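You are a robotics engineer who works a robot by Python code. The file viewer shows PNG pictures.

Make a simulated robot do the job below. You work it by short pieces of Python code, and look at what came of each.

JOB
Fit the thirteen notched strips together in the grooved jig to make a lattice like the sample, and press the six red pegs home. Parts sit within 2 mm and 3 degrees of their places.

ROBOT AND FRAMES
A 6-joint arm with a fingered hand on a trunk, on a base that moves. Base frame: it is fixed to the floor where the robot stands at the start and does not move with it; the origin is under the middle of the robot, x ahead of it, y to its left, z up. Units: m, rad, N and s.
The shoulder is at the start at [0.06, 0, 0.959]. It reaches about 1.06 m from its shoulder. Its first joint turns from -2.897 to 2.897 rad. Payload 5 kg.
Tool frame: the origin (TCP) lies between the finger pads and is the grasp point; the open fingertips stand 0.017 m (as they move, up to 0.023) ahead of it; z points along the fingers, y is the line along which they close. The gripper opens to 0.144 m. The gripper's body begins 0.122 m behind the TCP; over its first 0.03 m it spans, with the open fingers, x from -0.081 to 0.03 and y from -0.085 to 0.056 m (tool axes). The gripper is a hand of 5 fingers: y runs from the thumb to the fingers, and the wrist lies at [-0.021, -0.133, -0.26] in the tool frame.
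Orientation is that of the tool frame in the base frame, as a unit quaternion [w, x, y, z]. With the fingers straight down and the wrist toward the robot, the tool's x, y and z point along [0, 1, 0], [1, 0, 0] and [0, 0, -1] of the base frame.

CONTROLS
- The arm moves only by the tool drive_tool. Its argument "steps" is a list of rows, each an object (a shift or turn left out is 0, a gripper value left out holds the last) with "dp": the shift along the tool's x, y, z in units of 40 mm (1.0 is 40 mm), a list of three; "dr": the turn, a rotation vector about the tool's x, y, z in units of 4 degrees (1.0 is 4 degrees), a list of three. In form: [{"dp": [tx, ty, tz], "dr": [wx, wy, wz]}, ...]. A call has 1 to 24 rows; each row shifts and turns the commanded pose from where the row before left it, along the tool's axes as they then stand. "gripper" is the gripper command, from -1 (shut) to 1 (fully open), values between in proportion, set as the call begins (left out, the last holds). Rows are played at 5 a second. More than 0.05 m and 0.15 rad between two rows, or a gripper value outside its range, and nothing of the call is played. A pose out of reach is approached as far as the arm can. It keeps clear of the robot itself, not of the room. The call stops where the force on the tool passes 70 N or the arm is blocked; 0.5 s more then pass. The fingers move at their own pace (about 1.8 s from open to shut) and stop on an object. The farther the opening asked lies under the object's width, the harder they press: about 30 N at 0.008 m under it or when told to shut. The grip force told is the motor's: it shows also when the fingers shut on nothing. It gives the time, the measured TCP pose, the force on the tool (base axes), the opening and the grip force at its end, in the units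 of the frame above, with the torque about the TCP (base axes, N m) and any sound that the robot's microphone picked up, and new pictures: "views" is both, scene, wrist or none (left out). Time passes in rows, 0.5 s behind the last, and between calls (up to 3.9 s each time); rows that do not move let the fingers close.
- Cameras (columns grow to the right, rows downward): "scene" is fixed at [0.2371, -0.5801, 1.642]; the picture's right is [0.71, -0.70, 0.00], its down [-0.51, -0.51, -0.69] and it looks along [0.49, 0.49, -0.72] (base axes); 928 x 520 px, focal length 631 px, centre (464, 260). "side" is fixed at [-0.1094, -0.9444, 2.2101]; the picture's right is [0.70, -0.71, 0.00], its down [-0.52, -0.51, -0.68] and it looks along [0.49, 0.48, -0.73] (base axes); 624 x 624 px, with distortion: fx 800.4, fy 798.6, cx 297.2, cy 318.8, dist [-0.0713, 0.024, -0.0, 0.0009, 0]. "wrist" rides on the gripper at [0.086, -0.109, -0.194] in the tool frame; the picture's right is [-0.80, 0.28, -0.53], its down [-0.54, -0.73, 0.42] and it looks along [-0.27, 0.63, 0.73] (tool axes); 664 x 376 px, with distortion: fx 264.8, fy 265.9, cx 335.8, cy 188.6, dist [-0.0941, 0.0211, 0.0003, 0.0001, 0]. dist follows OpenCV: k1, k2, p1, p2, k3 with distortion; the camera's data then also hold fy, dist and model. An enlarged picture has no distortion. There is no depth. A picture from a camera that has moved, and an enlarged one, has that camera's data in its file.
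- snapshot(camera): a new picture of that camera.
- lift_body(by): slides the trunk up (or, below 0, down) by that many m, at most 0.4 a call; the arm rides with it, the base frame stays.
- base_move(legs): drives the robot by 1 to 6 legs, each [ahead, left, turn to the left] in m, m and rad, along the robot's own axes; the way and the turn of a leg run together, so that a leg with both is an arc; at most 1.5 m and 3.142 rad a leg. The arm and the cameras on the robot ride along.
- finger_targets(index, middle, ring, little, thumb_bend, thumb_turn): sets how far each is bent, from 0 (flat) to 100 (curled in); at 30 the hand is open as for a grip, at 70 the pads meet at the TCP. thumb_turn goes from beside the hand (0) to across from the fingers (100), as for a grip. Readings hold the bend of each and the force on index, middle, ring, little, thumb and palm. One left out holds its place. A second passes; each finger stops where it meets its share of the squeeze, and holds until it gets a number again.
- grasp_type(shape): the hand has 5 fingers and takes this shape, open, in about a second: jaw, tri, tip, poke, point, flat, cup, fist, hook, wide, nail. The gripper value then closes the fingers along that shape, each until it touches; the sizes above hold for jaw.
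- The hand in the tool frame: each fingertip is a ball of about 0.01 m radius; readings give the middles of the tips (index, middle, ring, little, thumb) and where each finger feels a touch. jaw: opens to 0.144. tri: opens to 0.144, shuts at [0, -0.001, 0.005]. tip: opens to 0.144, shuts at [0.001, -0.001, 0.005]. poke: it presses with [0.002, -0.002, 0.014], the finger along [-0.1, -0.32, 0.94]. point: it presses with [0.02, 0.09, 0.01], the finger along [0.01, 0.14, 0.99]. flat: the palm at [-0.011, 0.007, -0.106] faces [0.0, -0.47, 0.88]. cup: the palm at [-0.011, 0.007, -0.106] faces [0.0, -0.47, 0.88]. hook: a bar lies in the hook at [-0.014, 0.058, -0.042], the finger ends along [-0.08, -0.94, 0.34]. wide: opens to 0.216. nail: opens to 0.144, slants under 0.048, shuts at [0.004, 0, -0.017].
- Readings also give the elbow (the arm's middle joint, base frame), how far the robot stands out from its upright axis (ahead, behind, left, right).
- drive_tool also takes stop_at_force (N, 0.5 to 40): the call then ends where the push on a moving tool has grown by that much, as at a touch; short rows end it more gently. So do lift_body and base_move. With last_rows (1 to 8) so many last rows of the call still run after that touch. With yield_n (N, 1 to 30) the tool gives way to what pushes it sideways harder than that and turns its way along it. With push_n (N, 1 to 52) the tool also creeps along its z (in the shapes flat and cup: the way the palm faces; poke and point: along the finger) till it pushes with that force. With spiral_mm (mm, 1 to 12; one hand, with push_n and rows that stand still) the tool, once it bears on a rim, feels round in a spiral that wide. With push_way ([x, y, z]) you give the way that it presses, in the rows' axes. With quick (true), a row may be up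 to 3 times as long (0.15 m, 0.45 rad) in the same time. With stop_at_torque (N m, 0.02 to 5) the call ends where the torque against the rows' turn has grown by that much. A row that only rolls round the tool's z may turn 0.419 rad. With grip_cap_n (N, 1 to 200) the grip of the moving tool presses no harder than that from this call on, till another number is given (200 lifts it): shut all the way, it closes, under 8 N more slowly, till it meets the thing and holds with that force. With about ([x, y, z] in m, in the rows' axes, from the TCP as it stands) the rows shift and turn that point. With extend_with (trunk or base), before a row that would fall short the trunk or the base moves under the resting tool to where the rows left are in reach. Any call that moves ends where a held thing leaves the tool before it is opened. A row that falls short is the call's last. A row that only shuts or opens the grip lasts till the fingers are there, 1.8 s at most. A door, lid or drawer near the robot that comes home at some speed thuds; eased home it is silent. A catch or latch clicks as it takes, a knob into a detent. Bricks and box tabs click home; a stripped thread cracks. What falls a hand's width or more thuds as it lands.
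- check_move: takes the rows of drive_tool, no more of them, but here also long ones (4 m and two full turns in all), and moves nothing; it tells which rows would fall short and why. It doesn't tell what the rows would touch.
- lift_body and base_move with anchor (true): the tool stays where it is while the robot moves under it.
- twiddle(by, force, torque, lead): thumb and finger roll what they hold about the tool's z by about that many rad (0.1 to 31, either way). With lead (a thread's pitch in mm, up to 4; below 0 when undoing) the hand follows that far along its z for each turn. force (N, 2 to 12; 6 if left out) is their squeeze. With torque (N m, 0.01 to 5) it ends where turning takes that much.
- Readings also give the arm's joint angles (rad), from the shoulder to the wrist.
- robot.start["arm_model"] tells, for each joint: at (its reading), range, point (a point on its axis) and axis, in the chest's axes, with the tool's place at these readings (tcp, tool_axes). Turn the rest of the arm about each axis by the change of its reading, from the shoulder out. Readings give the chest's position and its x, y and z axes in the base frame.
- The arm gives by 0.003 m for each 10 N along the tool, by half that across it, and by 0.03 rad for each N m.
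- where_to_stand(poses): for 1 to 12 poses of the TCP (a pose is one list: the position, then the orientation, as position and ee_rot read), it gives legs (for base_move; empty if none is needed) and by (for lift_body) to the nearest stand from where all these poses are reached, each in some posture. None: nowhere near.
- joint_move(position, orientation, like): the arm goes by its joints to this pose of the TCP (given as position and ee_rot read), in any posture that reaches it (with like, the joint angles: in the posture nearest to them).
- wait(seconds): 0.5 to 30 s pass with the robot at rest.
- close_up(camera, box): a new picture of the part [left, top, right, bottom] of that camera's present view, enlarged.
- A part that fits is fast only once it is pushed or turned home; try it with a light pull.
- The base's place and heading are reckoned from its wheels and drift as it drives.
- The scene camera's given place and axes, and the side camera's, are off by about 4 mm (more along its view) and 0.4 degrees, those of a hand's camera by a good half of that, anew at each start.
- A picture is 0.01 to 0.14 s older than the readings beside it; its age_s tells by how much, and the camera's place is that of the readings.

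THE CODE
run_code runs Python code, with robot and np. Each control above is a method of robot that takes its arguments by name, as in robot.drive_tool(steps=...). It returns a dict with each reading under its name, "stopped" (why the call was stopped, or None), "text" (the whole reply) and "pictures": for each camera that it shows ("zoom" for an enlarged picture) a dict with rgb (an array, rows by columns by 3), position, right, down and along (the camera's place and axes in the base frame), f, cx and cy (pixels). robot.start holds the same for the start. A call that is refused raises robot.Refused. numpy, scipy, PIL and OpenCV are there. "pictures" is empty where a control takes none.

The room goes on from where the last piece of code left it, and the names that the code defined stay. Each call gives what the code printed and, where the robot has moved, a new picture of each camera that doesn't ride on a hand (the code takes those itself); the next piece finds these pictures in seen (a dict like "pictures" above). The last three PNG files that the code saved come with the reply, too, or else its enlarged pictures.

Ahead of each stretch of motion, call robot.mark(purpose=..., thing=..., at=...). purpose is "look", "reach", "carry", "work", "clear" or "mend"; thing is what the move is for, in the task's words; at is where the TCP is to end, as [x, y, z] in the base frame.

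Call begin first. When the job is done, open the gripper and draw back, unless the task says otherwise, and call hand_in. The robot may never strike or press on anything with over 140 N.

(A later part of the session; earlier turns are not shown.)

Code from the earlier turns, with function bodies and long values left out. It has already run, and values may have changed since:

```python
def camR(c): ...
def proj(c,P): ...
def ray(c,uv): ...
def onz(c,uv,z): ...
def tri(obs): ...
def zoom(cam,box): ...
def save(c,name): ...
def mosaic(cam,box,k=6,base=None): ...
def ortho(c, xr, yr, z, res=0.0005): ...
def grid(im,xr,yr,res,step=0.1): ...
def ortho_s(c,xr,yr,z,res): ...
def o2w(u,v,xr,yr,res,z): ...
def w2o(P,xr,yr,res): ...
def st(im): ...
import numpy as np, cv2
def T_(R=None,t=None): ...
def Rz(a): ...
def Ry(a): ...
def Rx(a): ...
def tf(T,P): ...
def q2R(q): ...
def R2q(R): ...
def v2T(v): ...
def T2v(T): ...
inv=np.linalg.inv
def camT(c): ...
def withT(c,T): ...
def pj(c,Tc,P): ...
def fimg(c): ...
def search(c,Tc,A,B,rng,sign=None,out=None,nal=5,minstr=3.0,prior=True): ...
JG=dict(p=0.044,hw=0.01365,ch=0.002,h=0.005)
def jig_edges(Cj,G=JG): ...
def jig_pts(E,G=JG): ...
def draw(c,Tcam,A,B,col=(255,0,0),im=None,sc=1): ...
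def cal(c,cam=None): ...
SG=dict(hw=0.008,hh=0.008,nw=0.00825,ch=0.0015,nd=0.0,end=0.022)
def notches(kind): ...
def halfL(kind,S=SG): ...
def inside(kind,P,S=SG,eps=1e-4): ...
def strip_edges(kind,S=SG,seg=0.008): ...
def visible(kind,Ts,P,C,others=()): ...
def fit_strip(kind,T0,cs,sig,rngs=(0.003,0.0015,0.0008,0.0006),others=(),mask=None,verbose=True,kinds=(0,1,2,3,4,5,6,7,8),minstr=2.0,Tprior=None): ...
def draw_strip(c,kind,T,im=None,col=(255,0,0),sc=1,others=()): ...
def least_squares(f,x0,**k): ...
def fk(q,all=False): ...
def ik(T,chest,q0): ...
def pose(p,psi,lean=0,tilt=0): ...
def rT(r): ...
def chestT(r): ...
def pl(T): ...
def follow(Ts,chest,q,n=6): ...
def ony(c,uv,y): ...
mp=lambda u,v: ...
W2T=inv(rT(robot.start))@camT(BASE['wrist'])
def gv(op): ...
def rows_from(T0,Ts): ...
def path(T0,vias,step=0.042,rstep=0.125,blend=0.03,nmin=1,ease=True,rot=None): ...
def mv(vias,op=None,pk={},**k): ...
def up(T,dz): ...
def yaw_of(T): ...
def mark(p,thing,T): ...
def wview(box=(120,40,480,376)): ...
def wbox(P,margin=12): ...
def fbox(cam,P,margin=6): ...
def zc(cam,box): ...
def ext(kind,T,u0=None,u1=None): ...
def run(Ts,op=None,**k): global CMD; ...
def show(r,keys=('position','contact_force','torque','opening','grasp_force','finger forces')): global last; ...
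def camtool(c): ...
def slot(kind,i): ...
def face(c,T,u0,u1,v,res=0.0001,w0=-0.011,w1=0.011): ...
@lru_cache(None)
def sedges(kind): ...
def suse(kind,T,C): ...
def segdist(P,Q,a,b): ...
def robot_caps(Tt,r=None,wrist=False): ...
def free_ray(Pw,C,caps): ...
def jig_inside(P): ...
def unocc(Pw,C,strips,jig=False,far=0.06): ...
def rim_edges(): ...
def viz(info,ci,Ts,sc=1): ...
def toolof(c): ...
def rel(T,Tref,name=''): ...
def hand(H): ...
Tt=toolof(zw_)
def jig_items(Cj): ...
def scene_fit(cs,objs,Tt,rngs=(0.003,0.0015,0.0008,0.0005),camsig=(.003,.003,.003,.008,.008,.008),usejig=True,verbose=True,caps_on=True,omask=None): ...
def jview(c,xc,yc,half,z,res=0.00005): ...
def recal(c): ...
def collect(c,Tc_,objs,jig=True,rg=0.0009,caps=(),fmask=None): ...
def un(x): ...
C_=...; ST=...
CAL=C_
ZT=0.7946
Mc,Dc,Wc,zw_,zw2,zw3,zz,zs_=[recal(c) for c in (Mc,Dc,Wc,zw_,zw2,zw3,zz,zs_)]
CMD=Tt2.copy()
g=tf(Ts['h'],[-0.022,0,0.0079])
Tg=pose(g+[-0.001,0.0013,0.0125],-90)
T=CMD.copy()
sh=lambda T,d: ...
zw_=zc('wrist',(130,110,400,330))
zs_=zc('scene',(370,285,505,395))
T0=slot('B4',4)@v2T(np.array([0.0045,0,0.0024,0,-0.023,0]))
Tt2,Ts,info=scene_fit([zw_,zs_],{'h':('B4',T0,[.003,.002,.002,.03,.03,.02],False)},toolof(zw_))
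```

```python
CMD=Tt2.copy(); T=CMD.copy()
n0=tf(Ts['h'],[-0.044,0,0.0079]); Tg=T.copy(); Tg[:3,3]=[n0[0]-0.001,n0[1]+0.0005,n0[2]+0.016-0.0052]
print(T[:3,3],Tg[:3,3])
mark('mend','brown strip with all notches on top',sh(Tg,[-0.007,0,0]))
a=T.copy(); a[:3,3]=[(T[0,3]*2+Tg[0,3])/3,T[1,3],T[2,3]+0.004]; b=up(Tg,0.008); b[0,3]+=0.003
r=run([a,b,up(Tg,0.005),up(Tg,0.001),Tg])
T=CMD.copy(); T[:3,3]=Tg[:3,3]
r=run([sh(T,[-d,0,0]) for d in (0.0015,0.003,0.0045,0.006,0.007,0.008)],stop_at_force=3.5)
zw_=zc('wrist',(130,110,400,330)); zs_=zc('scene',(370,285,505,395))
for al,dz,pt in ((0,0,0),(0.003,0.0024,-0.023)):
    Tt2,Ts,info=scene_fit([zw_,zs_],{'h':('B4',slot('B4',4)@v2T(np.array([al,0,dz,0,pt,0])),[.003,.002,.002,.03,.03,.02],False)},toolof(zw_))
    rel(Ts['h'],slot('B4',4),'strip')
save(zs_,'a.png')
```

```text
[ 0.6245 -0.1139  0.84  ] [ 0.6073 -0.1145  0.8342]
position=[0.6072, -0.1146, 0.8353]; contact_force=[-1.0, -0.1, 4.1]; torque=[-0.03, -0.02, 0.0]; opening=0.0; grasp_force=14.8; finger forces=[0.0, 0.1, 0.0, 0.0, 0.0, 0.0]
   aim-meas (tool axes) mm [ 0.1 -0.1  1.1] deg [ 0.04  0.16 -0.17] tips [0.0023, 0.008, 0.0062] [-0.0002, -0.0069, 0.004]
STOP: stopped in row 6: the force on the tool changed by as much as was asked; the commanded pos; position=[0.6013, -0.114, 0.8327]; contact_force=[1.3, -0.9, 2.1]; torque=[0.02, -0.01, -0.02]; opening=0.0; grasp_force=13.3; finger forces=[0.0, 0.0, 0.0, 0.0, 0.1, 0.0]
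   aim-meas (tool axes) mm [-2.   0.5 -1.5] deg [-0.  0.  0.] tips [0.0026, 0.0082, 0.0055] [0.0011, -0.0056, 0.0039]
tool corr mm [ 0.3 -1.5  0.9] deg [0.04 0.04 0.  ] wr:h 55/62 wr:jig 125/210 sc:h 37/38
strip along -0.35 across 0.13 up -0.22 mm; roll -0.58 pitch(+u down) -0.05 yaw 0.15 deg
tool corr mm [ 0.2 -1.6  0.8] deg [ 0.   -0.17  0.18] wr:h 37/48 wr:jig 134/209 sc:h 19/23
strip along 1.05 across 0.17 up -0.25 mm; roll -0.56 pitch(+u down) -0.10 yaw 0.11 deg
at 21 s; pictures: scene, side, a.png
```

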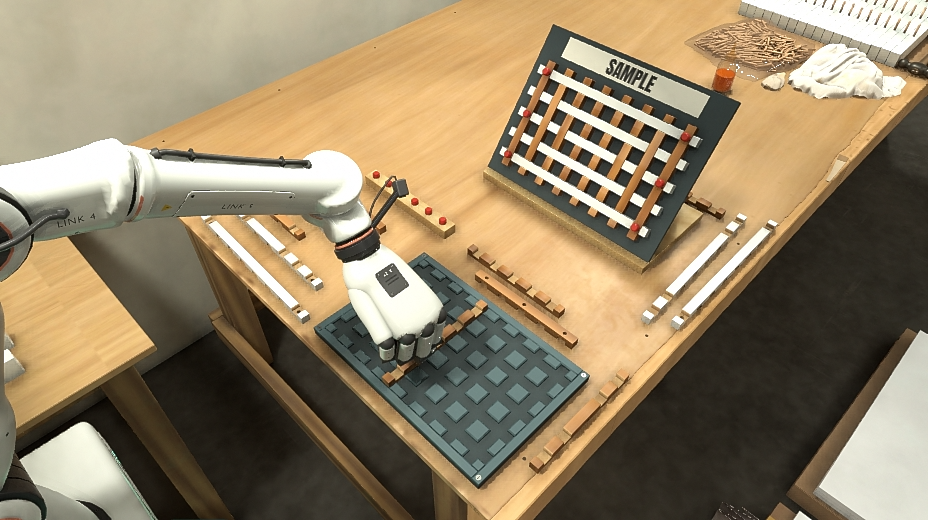

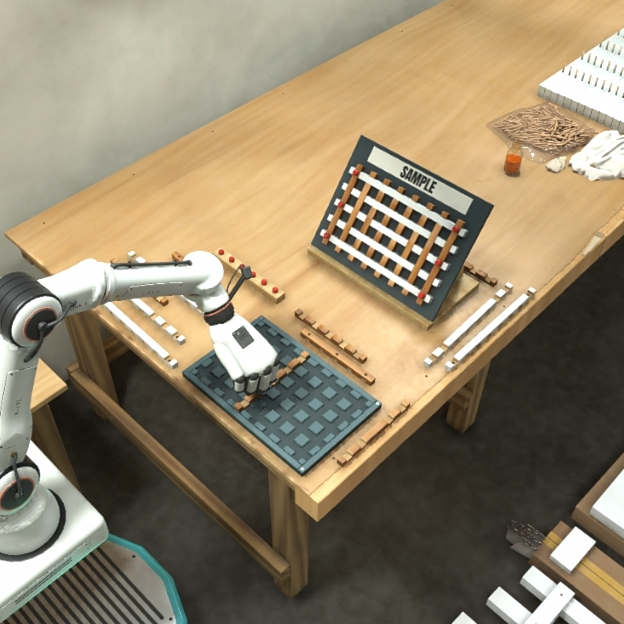

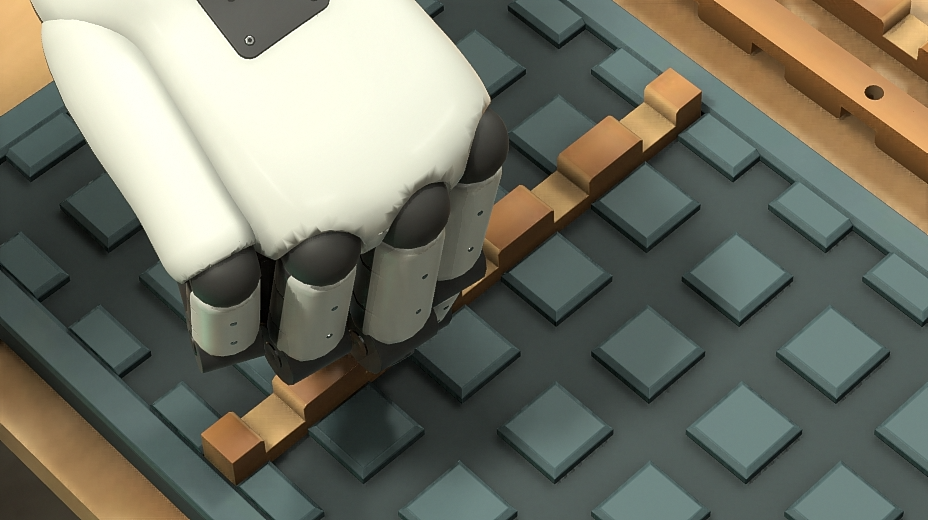

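```python
PL={'B4b':slot('B4',4)@v2T(np.array([-0.00035,0.0001,0,0,0,0]))}; del ST['B4b']
g=tf(ST['B4a'],[0.068,0,0]); Tg=pose([g[0],g[1],ZT+0.004],yaw_of(ST['B4a'])-90)
mark('reach','second brown strip with all notches on top',Tg)
r=mv([up(CMD,0.035),up(Tg,0.085)],pk=dict(blend=0.025))
r=show(robot.grasp_type(shape='nail')); print(r['fingertips'],r['bend']); CMD=rT(r)
r=run([up(Tg,d) for d in (0.08,0.073,0.065,0.057,0.05,0.044,0.04,0.038)],op=0.028); print(r['text'])
save(zc('wrist',(250,170,400,290)),'a.png'); save(zc('side',fbox('side',tf(CMD,np.array([[0,-.07,.03],[0,.07,.03],[0,0,-.09]])),12)),'b.png')
save(zc('scene',fbox('scene',tf(CMD,np.array([[0,-.07,.03],[0,.07,.03],[0,0,-.09]])),12)),'c.png')
```

```text
position=[0.8436, -0.0381, 0.8815]; contact_force=[0.2, -0.3, -0.1]; torque=[-0.01, -0.01, 0.01]; opening=0.0; grasp_force=15.1; finger forces=[0.0, 0.0, 0.0, 0.0, 0.1, 0.0]
   aim-meas (tool axes) mm [ 1.4  1.3 -2.1] deg [-0.16  0.32  0.29] tips [0.0026, 0.0082, 0.0055] [-0.0004, -0.0056, 0.0039]
position=[0.8436, -0.0381, 0.8819]; contact_force=[0.4, 0.1, 0.4]; torque=[0.05, -0.01, 0.01]; opening=0.1355; grasp_force=0.0; finger forces=[0.0, 0.0, 0.0, 0.0, 0.0, 0.1]
[[0.0, 0.0781, 0.0047], [-0.0122, -0.006, -0.0681], [-0.0362, -0.0091, -0.0849], [-0.0522, -0.0115, -0.0932], [-0.0004, -0.0789, 0.0046]] [32.0, 93.0, 98.0, 99.0, 31.0, 98.0]
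position=[0.8463, -0.0365, 0.836]; contact_force=[0.0, 0.1, 1.1]; torque=[0.01, -0.01, -0.01]; opening=0.0296; grasp_force=7.0; finger forces=[0.0, 0.0, 0.0, 0.0, 0.1, 0.0]
   aim-meas (tool axes) mm [-0.2 -1.4 -0.6] deg [-0.08  0.08 -0.28] tips [0.0036, 0.0221, -0.0167] [0.0013, -0.0296, -0.0184]
clock: 28.1
position: [0.8463, -0.0365, 0.836]
ee_rot: [0.0, 0.708, 0.706, -0.001]
contact_force: [0.0, 0.1, 1.1]
torque: [0.01, -0.01, -0.01]
opening: 0.0296
grasp_force: 7.0
shape: nail
bend: [72.0, 94.0, 96.0, 97.0, 48.0, 100.0]
finger forces: [0.0, 0.0, 0.0, 0.0, 0.1, 0.0]
fingertips: [[0.0036, 0.0221, -0.0167], [-0.0117, -0.0056, -0.0685], [-0.0353, -0.0101, -0.0797], [-0.052, -0.0109, -0.0902], [0.0013, -0.0296, -0.0184]]
joint angles: [0.087, 0.691, 0.0, 1.239, -0.079, 0.661, -0.316]
elbow: [0.3118, -0.0235, 1.2065]
joints allow a turn about the tool's z of: [1.396, -1.047]
trunk travel left (down, up): [-0.368, 0.222]
robot x, y, heading: [0.0027, 0.0009, -0.003]
stands out: [0.927, 0.319, 0.319, 0.319]
chest position: [0.0021, 0.0008, 0.9584]
chest axes: [[1.0, 0.0, -0.0017], [0.0, 1.0, -0.0002], [0.0017, 0.0002, 1.0]]
at 28 s; pictures: scene, side, a.png, b.png, c.png
```

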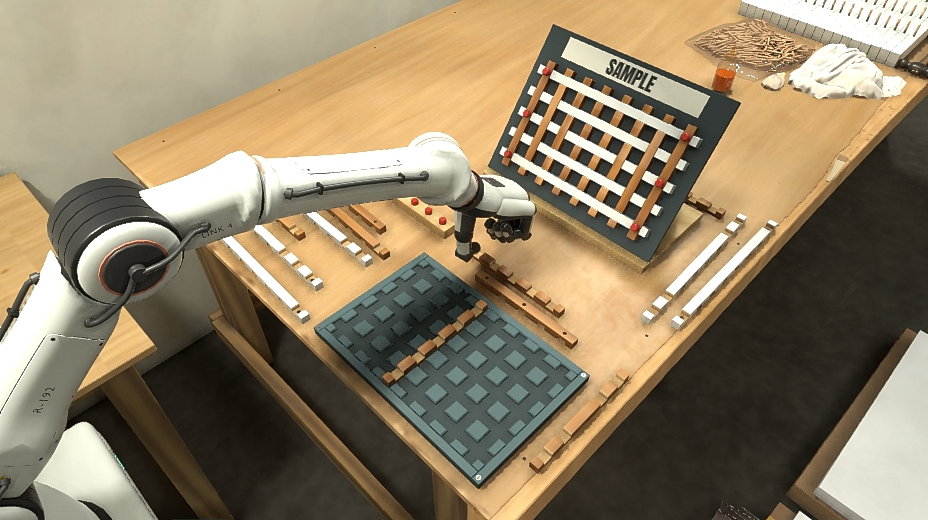

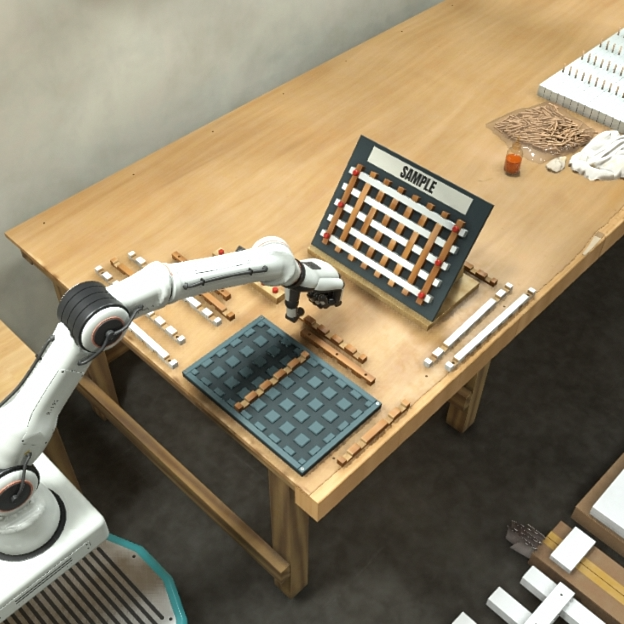

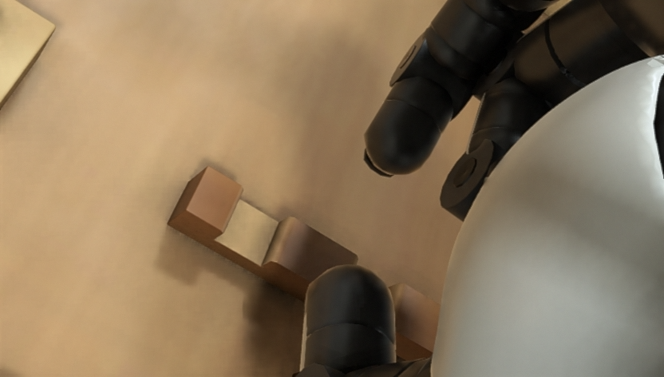

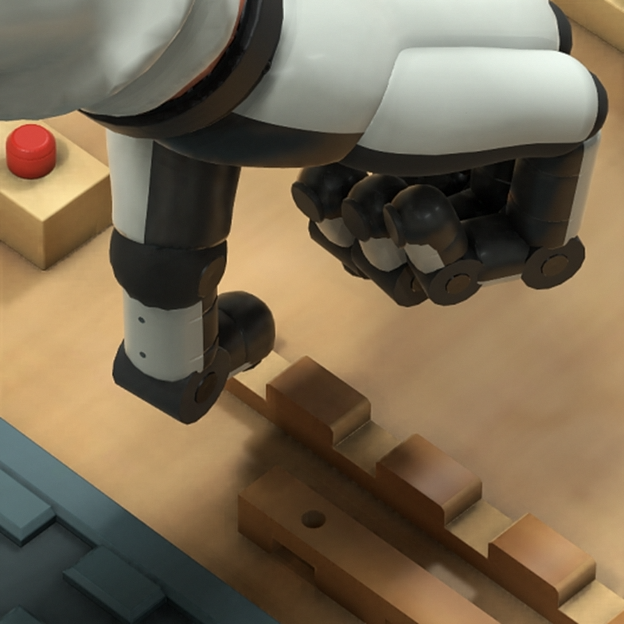

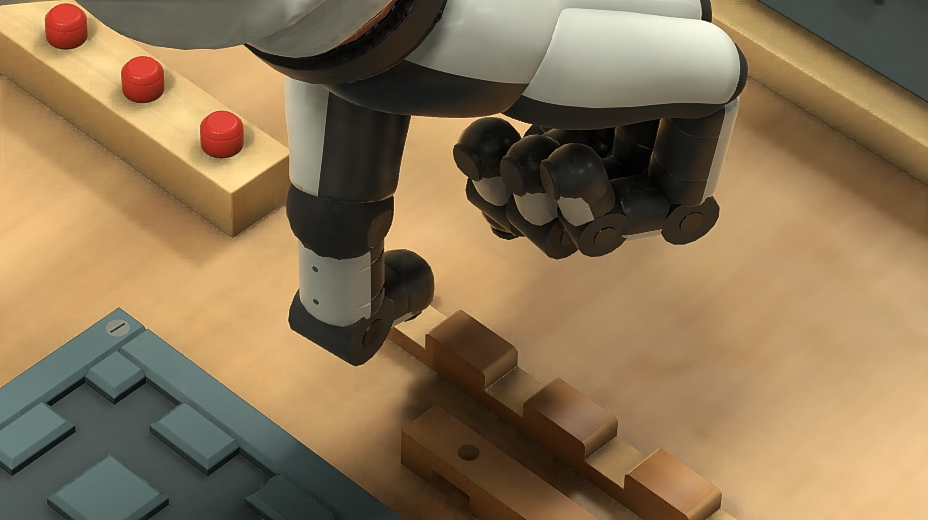

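```python
r=show(robot.grasp_type(shape='tip')); CMD=rT(r)
PC=np.array([0.0005,0.0006,0.0045])   # middle of the pinch in the tool frame
def gpose(Ts,u,h,tilt=6,lean=0,flip=False):
    """tool pose with the pinch's middle over the strip's line at u, h above the table"""
    p=tf(Ts,[u,0,0]); T=pose([0,0,0],yaw_of(Ts)-90+(180 if flip else 0),lean,tilt); T[:3,3]=np.array([p[0],p[1],ZT+h])-T[:3,:3]@PC; return T
Tg=gpose(ST['B4a'],0.068,0.012)
a=gpose(ST['B4a'],0.068,0.037,2); b=gpose(ST['B4a'],0.068,0.033,6)
r=run(path(CMD,[b],nmin=8,ease=False),op=0.020)
zw_=zc('wrist',(170,150,400,376))
Tt2,Ts,info=scene_fit([zw_],{n:(n[:2],ST[n],None,False) for n in('B4a','B1b')},toolof(zw_),camsig=(.002,.002,.002,.002,.002,.002),usejig=False)
print(T2v(inv(Tt2)@b)*1e3); save(viz(info,0,Ts,2),'a.png')
```

```text
position=[0.8464, -0.0365, 0.8362]; contact_force=[-1.0, 0.0, 1.1]; torque=[-0.01, -0.01, 0.0]; opening=0.1295; grasp_force=0.0; finger forces=[0.1, 0.0, 0.0, 0.0, 0.1, 0.0]
position=[0.844, -0.0365, 0.8337]; contact_force=[0.2, 0.2, -0.2]; torque=[0.04, 0.02, 0.04]; opening=0.021; grasp_force=0.6; finger forces=[0.0, 0.0, 0.0, 0.1, 0.0, 0.1]
   aim-meas (tool axes) mm [-0.7  0.9  1.5] deg [ 0.   -0.48  0.23] tips [0.0011, 0.0158, 0.005] [-0.0001, -0.0211, 0.0034]
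tool corr mm [-0.3 -0.5 -0.5] deg [-0.01 -0.02 -0.02] wr:B4a 23/27 wr:B1b 3/4
[-0.3717  0.4285  2.2352  0.8782 -6.3417  3.6771]
at 31 s; pictures: scene, side, a.png
```

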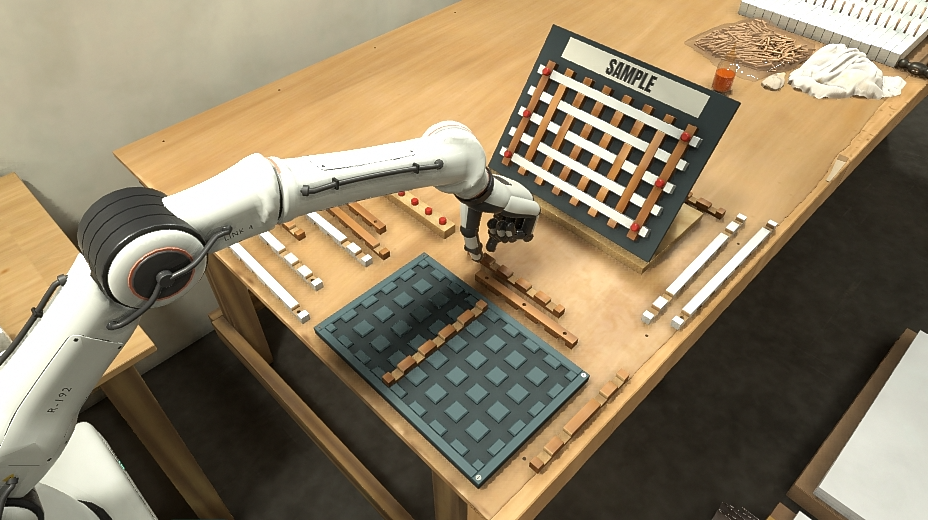

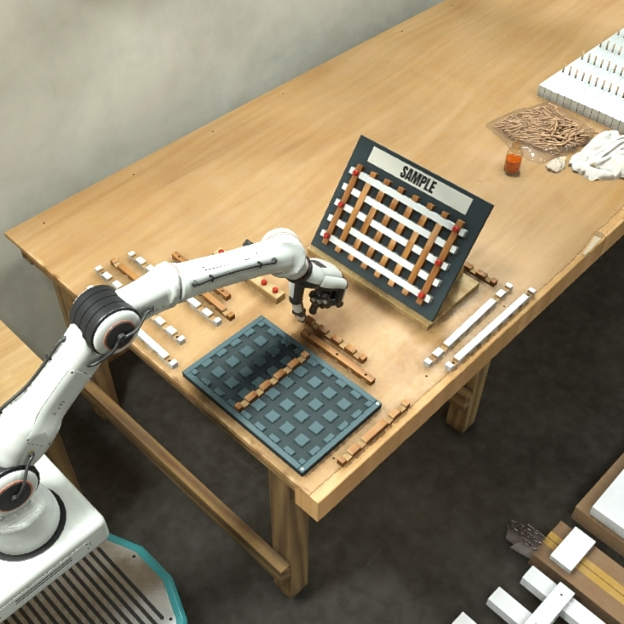

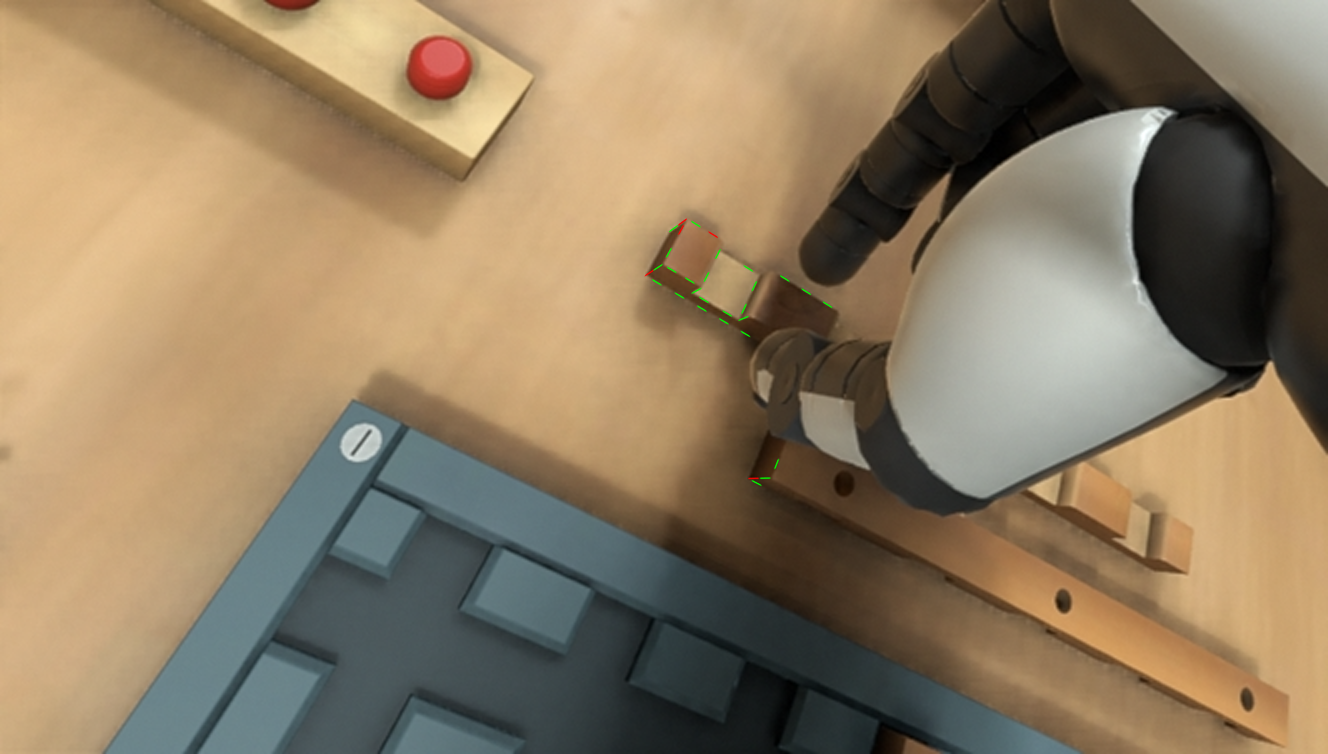

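```python
poly=np.array([(790,245),(842,155),(922,45),(978,-5),(1100,-200),(1700,-200),(1700,900),(1328,470),(1270,385),(1225,410),(955,528),(885,505),(855,480),(752,435),(738,368),(780,315),(830,325),(878,328),(895,290),(900,258),(882,260),(842,298),(798,283)],float)
HPOLY=np.c_[((poly[:,0]+.5)/2-.5-zw_['cx'])/zw_['f'],((poly[:,1]+.5)/2-.5-zw_['cy'])/zw_['f']].astype(np.float32)
_robot_caps=robot_caps
def robot_caps(Tt,r=None,wrist=False): return ('poly',Tt@W2T@CAL['wrist']) if wrist else _robot_caps(Tt,r,False)
_free_ray=free_ray
def free_ray(Pw,C,caps):
    if len(caps) and isinstance(caps[0],str):
        q=tf(inv(caps[1]),Pw); return np.array([cv2.pointPolygonTest(HPOLY,(float(a/c),float(b/c)),False)<0 for a,b,c in q],bool)
    return _free_ray(Pw,C,caps)
Tt2,Ts,info=scene_fit([zw_],{**{n:(n[:2],ST[n],None,False) for n in('B4a','B1b')},'B4b':('B4',PL['B4b'],None,False)},toolof(zw_),camsig=(.002,.002,.002,.004,.004,.004))
CMD=Tt2.copy()
gapc=(last['fingertips'][0][1]-0.0077+last['fingertips'][4][1]+0.0096)/2; print('gap centre',gapc)
Tg=gpose(ST['B4a'],0.068,0.009)@T_(None,[0,0.0006-gapc-0.0004,0])
Ts_=path(CMD,[up(Tg,0.018),Tg],step=0.0045,blend=0.004,ease=False)
r=run(Ts_,stop_at_force=3)
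print(tf(rT(r),PC)[2]-ZT)
save(zc('wrist',(250,170,400,290)),'a.png'); save(zc('scene',fbox('scene',tf(CMD,np.array([[0,-.05,.03],[0,.05,.03],[0,0,-.04]])),12)),'b.png')
```

```text
tool corr mm [-0.6 -0.   0.4] deg [-0.01  0.02 -0.05] wr:B4a 47/63 wr:B1b 64/77 wr:B4b 1/1 wr:jig 8/35
gap centre -0.0017000000000000001
STOP: stopped in row 6: the force on the tool changed by as much as was asked; the commanded pos; position=[0.8462, -0.0376, 0.8145]; contact_force=[0.0, -0.6, 2.1]; torque=[0.03, -0.04, -0.01]; opening=0.0201; grasp_force=0.1; finger forces=[1.4, 0.0, 0.0, 0.0, 0.0, 0.0]
    touch : [[0.005, 0.022, 0.0179], None, None, None, None]
   aim-meas (tool axes) mm [0.5 1.1 6.5] deg [0.08 0.4  0.03] tips [0.0007, 0.02, 0.0047] [-0.0001, -0.0211, 0.0034]
0.015358765885882808
at 33 s; pictures: scene, side, a.png, b.png
```

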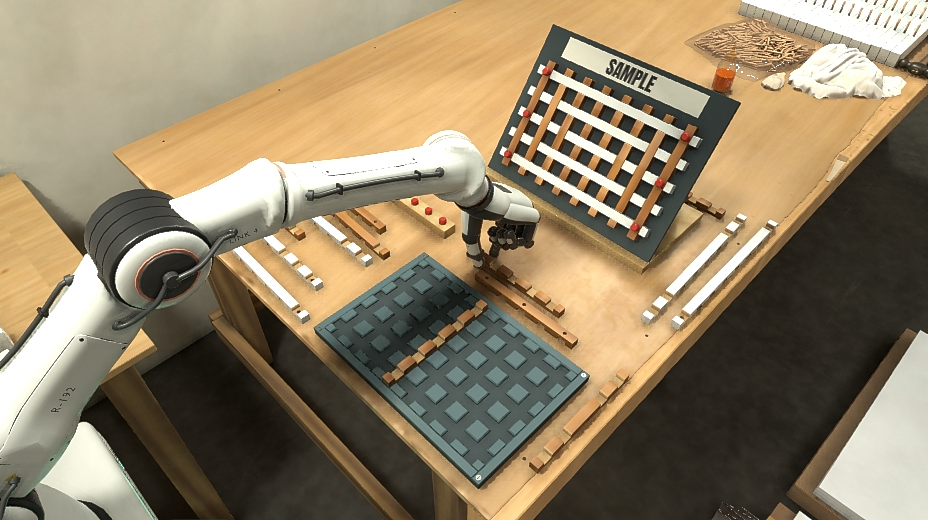

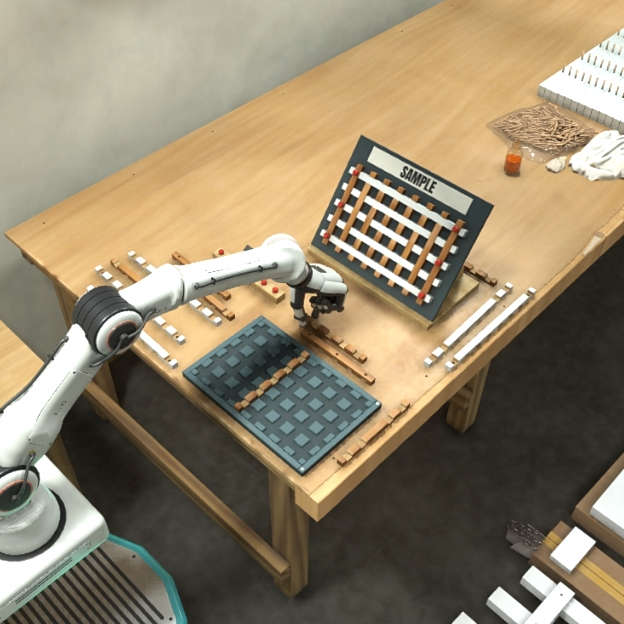

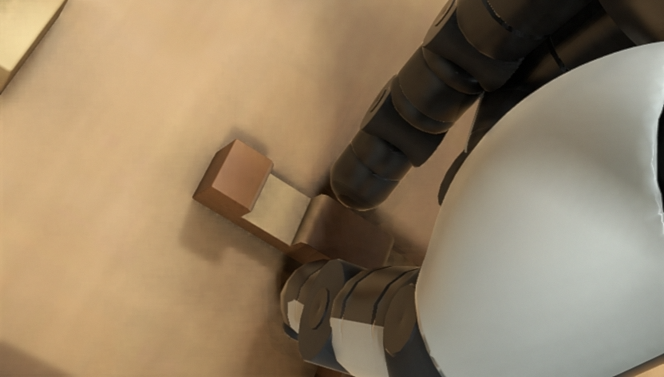

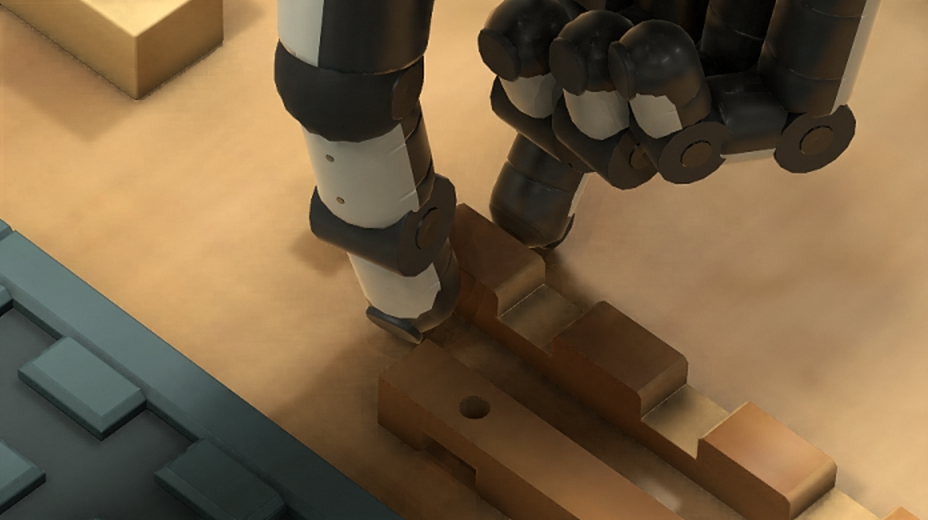

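```python
zq=zc('wrist',(250,170,400,290)); ct=withT(zq,W2T@CAL['wrist'])
def onx(c,uv,x):
    d=ray(c,uv); p=np.asarray(c['position']); return p+d*(x-p[0])/d[0]
print('tip: ball px',proj(ct,np.array([0.0007,0.02,0.0047])),'thumb',proj(ct,np.array([-0.0001,-0.0211,0.0034])),' nail: ball px',proj(ct,np.array([0.0036,0.0221,-0.0167])),'thumb',proj(ct,np.array([0.0013,-0.0296,-0.0184])))
for nm,ball,uv in (('tip',[0.0007,0.02,0.0047],(379,102)),('nail',[0.0036,0.0221,-0.0167],(405,62))):
    for dx in (0.008,0.01,0.012,0.014):
        P=onx(ct,uv,ball[0]+dx); d=P-ball; print(nm,dx,P,'len %.1f slant %.0f'%(np.hypot(d[1],d[2])*1e3,np.degrees(np.arctan2(d[1],-d[2]))))
save(zc('scene',fbox('scene',tf(CMD,np.array([[0,-.03,.02],[0,.03,.02],[0,0,-.02]])),6)),'a.png')
```

```text
tip: ball px [366.9804 175.3144] thumb [328.8127 298.4504]  nail: ball px [401.3679 140.5234] thumb [358.1737 308.9799]
tip 0.008 [ 0.0087  0.0396 -0.0036] len 21.3 slant 67
tip 0.01 [ 0.0107  0.0358 -0.0084] len 20.5 slant 50
tip 0.012 [ 0.0127  0.032  -0.0131] len 21.5 slant 34
tip 0.014 [ 0.0147  0.0282 -0.0179] len 24.1 slant 20
nail 0.008 [ 0.0116  0.0457 -0.0189] len 23.7 slant 85
nail 0.01 [ 0.0136  0.0416 -0.0234] len 20.6 slant 71
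nail 0.012 [ 0.0156  0.0375 -0.028 ] len 19.1 slant 54
nail 0.014 [ 0.0176  0.0334 -0.0326] len 19.5 slant 35
at 33 s; pictures: a.png
```

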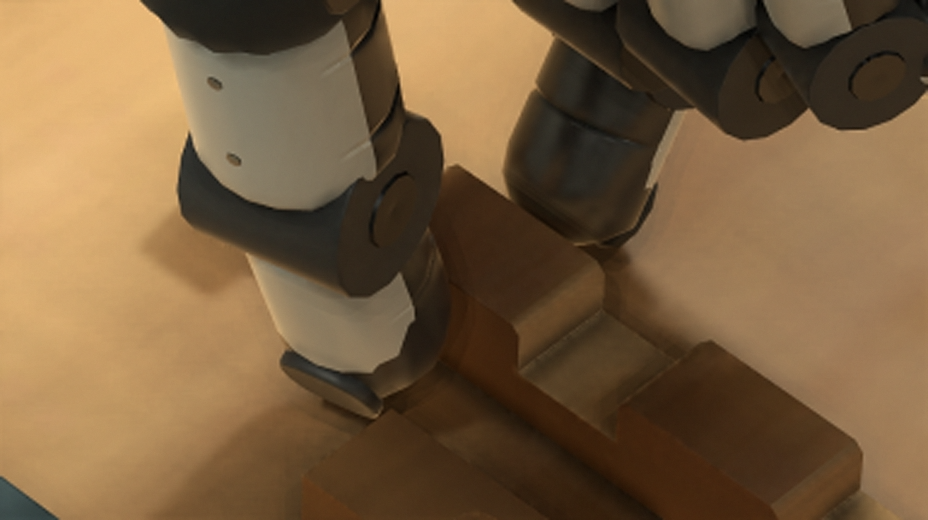

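```python
WB=(130,110,400,330)
def fixed(d): return {n:(n[:2],T,None,False) for n,T in d.items()}
zw_=zc('wrist',(170,150,400,376))
Tt2,Ts,info=scene_fit([zw_],fixed({n:ST[n] for n in('B4a','B1b')}),toolof(zw_),camsig=(.0015,.0015,.001,.002,.002,.002),usejig=False)
CMD=Tt2.copy(); print('pinch in strip frame',tf(inv(ST['B4a'])@Tt2,PC)*1e3)
Tg=gpose(ST['B4a'],0.068,0.0,1.0); Tg[2,3]=CMD[2,3]-0.0019
r=run(path(CMD,[Tg],nmin=3,ease=False)+[Tg]*2,push_n=4)
r=run([CMD]*3,op=0.0,grip_cap_n=8,push_n=4); print(r['finger forces'])
zw_=zc('wrist',(170,150,400,376)); zs_=zc('scene',fbox('scene',ext('B4',ST['B4a'])))
Tt2,Ts,info=scene_fit([zw_,zs_],{**fixed({'B1b':ST['B1b']}),'h':('B4',ST['B4a'],[.002,.002,.001,.03,.01,.02],False)},toolof(zw_),camsig=(.0015,.0015,.001,.002,.002,.002),usejig=False)
H=inv(Tt2)@Ts['h']; rel(Ts['h'],ST['B4a'],'moved'); print('in hand',hand(H),'top at the pinch',tf(H,[0.068,0,0.0079])*1e3)
mark('carry','second brown strip with all notches on top',slot('B4',3)@inv(H))
r=run([up(CMD,d) for d in (0.003,0.009,0.015,0.018)]); print(r['clock'])
zw_=zc('wrist',(170,150,400,376)); zs_=zc('scene',fbox('scene',ext('B4',toolof(zw_)@H),12))
Tt2,Ts,info=scene_fit([zw_,zs_],{**fixed({'B1b':ST['B1b']}),'h':('B4',toolof(zw_)@H,[.002,.002,.004,.05,.08,.05],True)},toolof(zw_),camsig=(.0015,.0015,.001,.002,.002,.002),usejig=False,rngs=(0.006,0.004,0.002,0.001,0.0005))
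H=inv(Tt2)@Ts['h']; print('in hand',hand(H),'top at the pinch',tf(H,[0.068,0,0.0079])*1e3)
save(viz(info,0,Ts,2),'a.png'); save(viz(info,1,Ts),'b.png')
```

```text
tool corr mm [-0.4 -0.9  0.6] deg [-0.01 -0.08 -0.04] wr:B4a 50/68 wr:B1b 58/71
pinch in strip frame [67.3754 -2.4227  7.5072]
position=[0.8438, -0.037, 0.8138]; contact_force=[0.7, 0.9, 3.5]; torque=[0.03, -0.1, -0.01]; opening=0.0171; grasp_force=0.1; finger forces=[3.7, 0.0, 0.0, 0.1, 0.1, 0.1]
    mean force : [-0.09, 0.43, 3.31]
    touch : [[0.0037, 0.023, 0.0183], None, None, None, None]
   aim-meas (tool axes) mm [-0.2  0.6  1.1] deg [ 0.03 -0.17 -0.28] tips [-0.0002, 0.0199, 0.0063] [-0.0001, -0.0211, 0.0034]
position=[0.8439, -0.037, 0.8134]; contact_force=[1.0, 0.1, 4.1]; torque=[0.05, -0.08, 0.02]; opening=0.0108; grasp_force=8.2; finger forces=[12.2, 0.0, 0.0, 0.1, 8.2, 0.0]
    mean force : [0.68, -0.24, 3.59]
    touch : [[0.0021, 0.0097, 0.0108], None, None, None, [-0.0001, -0.0094, 0.005]]
   aim-meas (tool axes) mm [ 0.  -0.1 -0.4] deg [ 0. -0. -0.] tips [0.0012, 0.0142, 0.0058] [0.0002, -0.0175, 0.0048]
[12.2, 0.0, 0.0, 0.1, 8.2, 0.0]
tool corr mm [ 0.3 -0.8  0.6] deg [ 0.02  0.02 -0.06] wr:B1b 60/73 wr:h 54/64 sc:h 82/89
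moved along 0.66 across 0.68 up -0.06 mm; roll 1.23 pitch(+u down) -0.04 yaw 1.35 deg
in hand [-67.6    0.7   10.6    0.2   -0.27  -1.7 ] top at the pinch [ 0.4216 -1.275   2.9947]
position=[0.8432, -0.0368, 0.8284]; contact_force=[-0.6, 0.4, 0.2]; torque=[0.01, 0.01, 0.01]; opening=0.0106; grasp_force=8.0; finger forces=[7.8, 0.0, 0.1, 0.0, 7.6, 0.0]
    touch : [[0.0013, 0.0067, 0.0058], None, None, None, [-0.0004, -0.0091, 0.0034]]
   aim-meas (tool axes) mm [-0.2  0.6 -3. ] deg [ 0. -0. -0.] tips [0.0012, 0.0154, 0.0057] [0.0002, -0.0175, 0.0048]
37.1
tool corr mm [0.6 0.4 0.5] deg [-0.    0.06 -0.06] wr:B1b 66/78 wr:h 50/61 sc:h 83/89
in hand [-67.2    0.3   14.2    1.07   3.11  -1.52] top at the pinch [ 0.2764 -1.3134  2.6407]
at 37 s; pictures: scene, side, a.png, b.png
```

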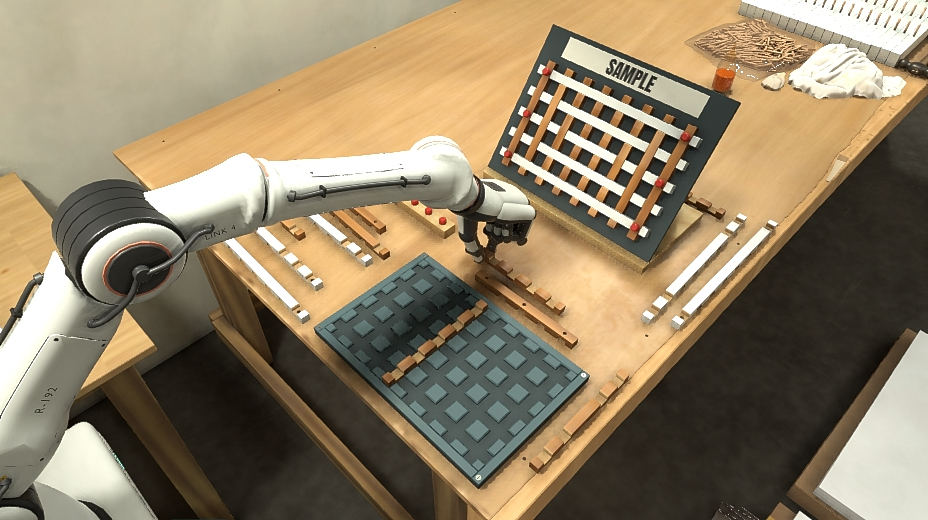

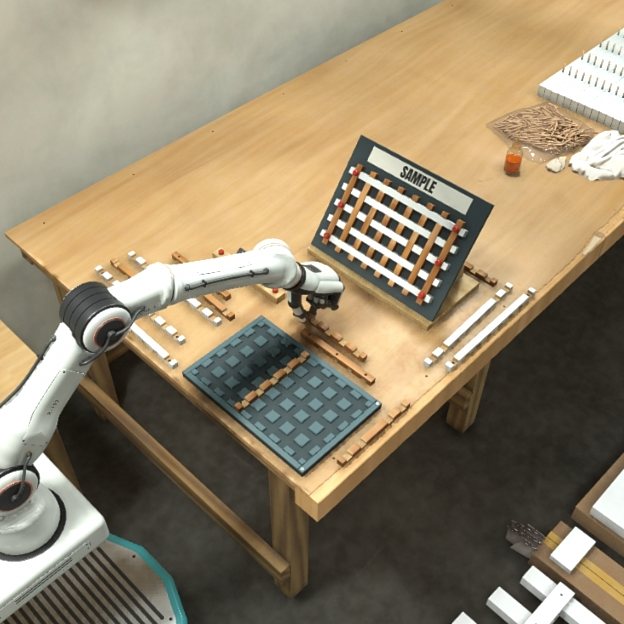

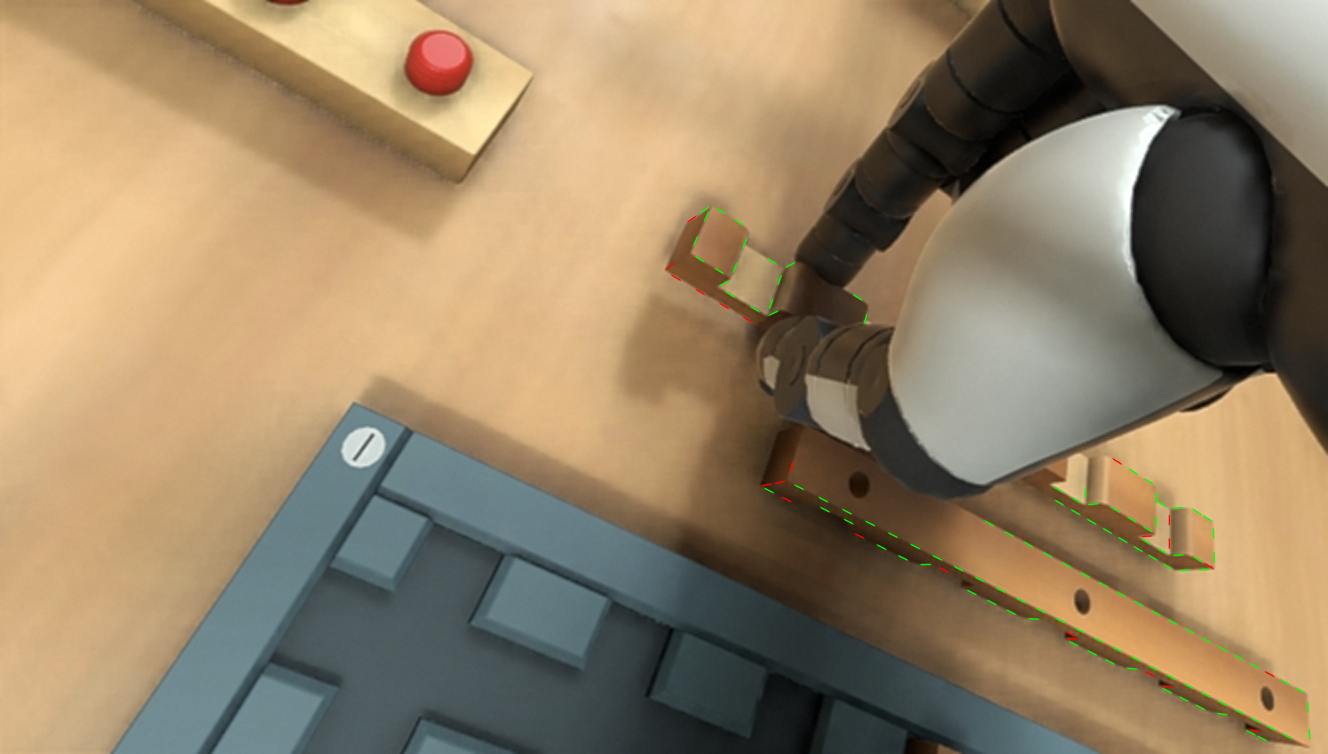

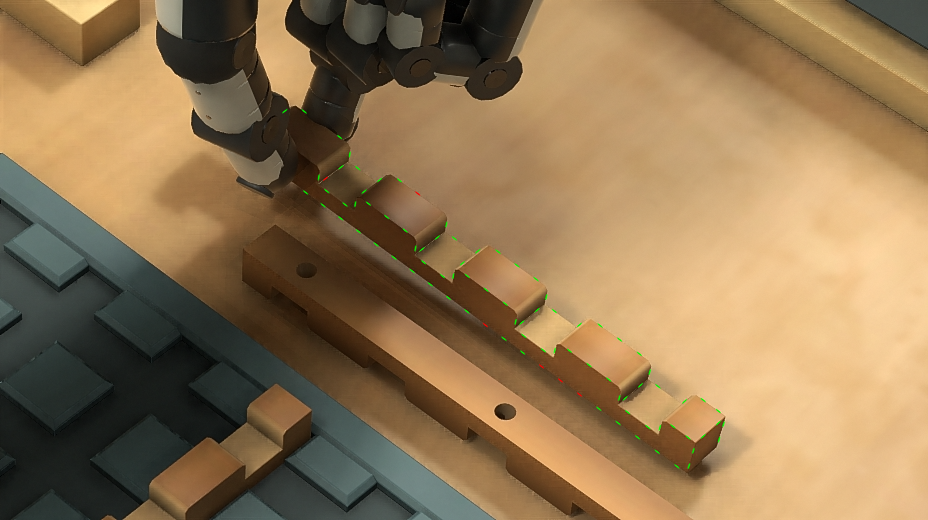

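```python
def held(kind,H,u,env={},wb=(170,150,400,376),cam='scene',sig=(.002,.002,.003,.05,.05,.05),usejig=False,rngs=(0.004,0.002,0.001,0.0005)):
    global zw_,zs_,Tt2,Ts,info
    zw_=zc('wrist',wb); cs=[zw_]
    if cam: zs_=zc(cam,fbox(cam,ext(kind,toolof(zw_)@H),10)); cs.append(zs_)
    Tt2,Ts,info=scene_fit(cs,{**fixed(env),'h':(kind,toolof(zw_)@H,list(sig),True)},toolof(zw_),camsig=(.0015,.0015,.0012,.003,.003,.003),usejig=usejig,rngs=rngs)
    H=inv(Tt2)@Ts['h']; print('in hand',hand(H),'top at the pinch',np.round(tf(H,[u,0,0.0079])*1e3,2)); return H
r=show(robot.wait(seconds=2)); print(r['clock'],r['fingertips'])
H=held('B4',H,0.068,{'B1b':ST['B1b']})
```

```text
position=[0.8433, -0.0368, 0.828]; contact_force=[-0.4, 0.1, 0.1]; torque=[0.01, 0.05, -0.03]; opening=0.0106; grasp_force=8.0; finger forces=[7.8, 0.1, 0.0, 0.1, 7.7, 0.0]
    mean force : [-0.06, -0.09, -0.36]
    touch : [[0.0008, 0.0074, 0.0058], None, None, None, [0.0006, -0.0089, 0.0046]]
39.1 [[0.0012, 0.0154, 0.0057], [-0.0117, -0.0031, -0.0826], [-0.035, -0.0071, -0.0925], [-0.0523, -0.0082, -0.1001], [0.0002, -0.0175, 0.0048]]
tool corr mm [0.6 0.4 0.6] deg [ 0.02  0.06 -0.06] wr:B1b 66/78 wr:h 51/61 sc:h 79/88
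in hand [-67.1    0.2   14.5    1.1    3.29  -1.48] top at the pinch [ 0.27 -1.32  2.66]
at 39 s; pictures: scene, side, 173_zoom.png, 174_zoom.png
```

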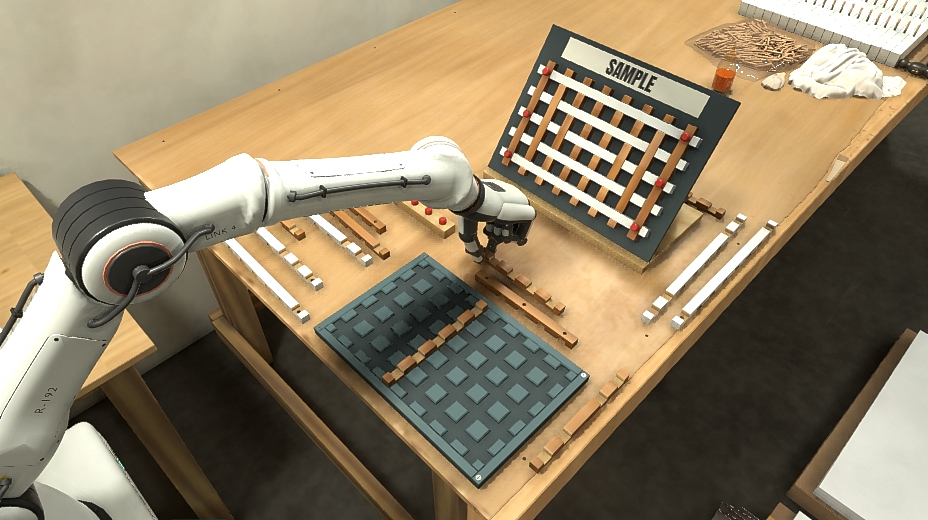

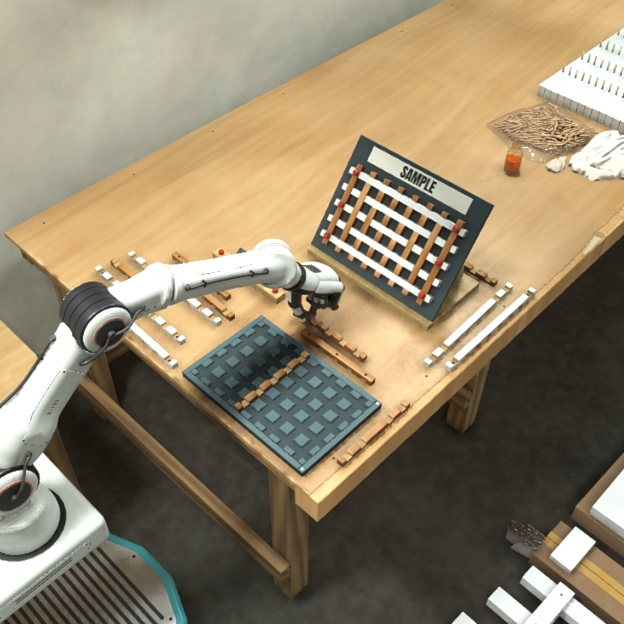

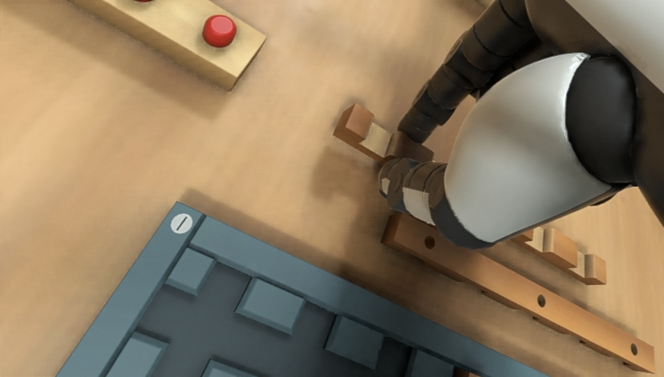

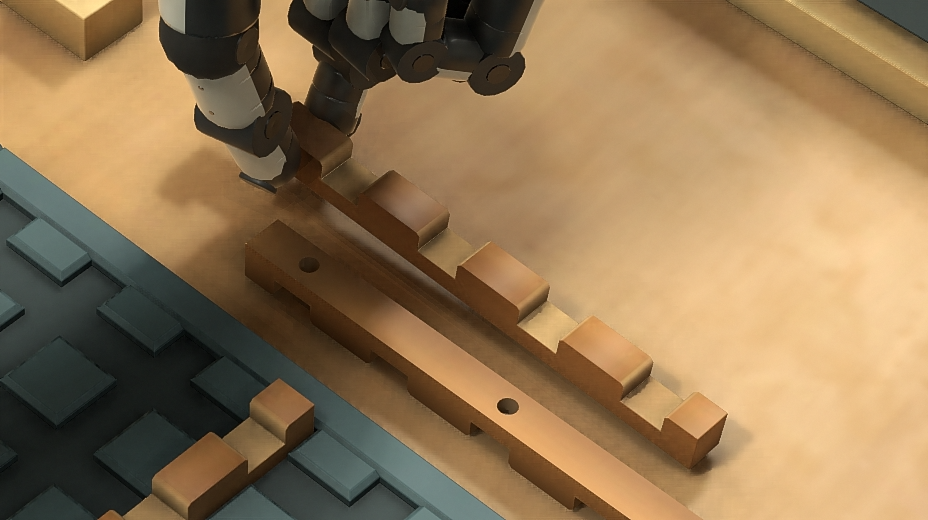

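```python
CMD=Tt2.copy(); S=slot('B4',3); Tp=S@inv(H)
a=T_(None,[0,0,0.045])@ST['B4a']@inv(H)
r=mv([a,up(Tp,0.04)@T_(None,[0.015,0,0]),up(Tp,0.015)],pk=dict(step=0.03,rstep=0.11,blend=0.02))
def look(kind,H,u,S,wb=WB,cam='scene',wb2=None,free={}):
    global zw_,zs_,Tt2,Ts,info
    zw_=zc('wrist',wb); cs=[zw_]; Tt=toolof(zw_)
    if wb2: cs.append(zc('wrist',wb2))
    for cm in ([cam] if isinstance(cam,str) else cam or []): zs_=zc(cm,fbox(cm,ext(kind,Tt@H),8)); cs.append(zs_)
    objs={**fixed(PL),**fixed({n:T for n,T in ST.items() if abs(T[1,3]+0.137)<0.33 and T[0,3]<0.9}),**free,'h':(kind,Tt@H,[.001,.001,.002,.04,.03,.03],True)}
    Tt2,Ts,info=scene_fit(cs,objs,Tt,camsig=(.002,.002,.002,.004,.004,.004),rngs=(0.003,0.0015,0.0008,0.0005))
    H=inv(Tt2)@Ts['h']; print('in hand',hand(H),'top at the pinch',np.round(tf(H,[u,0,0.0079])*1e3,2)); rel(Ts['h'],S,'to slot:')
    save(viz(info,0,Ts,2),'a.png')
    if cam: save(viz(info,len(cs)-1,Ts),'b.png')
    return H
del ST['B4a']
H=look('B4',H,0.068,S,wb=(130,110,460,376))
```

```text
position=[0.7146, -0.1597, 0.8427]; contact_force=[-0.1, -0.2, 0.0]; torque=[-0.01, -0.03, 0.0]; opening=0.0105; grasp_force=7.9; finger forces=[7.8, 0.0, 0.1, 0.1, 7.8, 0.0]
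    touch : [[0.0013, 0.007, 0.0058], None, None, None, [0.0009, -0.0089, 0.0045]]
   aim-meas (tool axes) mm [1.7 0.4 2.8] deg [ 0.38 -0.09  0.  ] tips [0.0012, 0.0154, 0.0057] [0.0005, -0.0182, 0.0042]
tool corr mm [ 0.8 -1.5  0.7] deg [0.05 0.06 0.12] wr:B4b 66/85 wr:B1b 94/100 wr:B3a 13/45 wr:h 49/62 wr:jig 68/159 sc:h 70/72
in hand [-67.    -1.1   15.6    1.16   4.01  -0.23] top at the pinch [ 0.28 -1.16  3.  ]
to slot: along -1.47 across 1.39 up 16.32 mm; roll -0.23 pitch(+u down) -0.88 yaw -1.16 deg
at 43 s; pictures: scene, side, a.png, b.png
```

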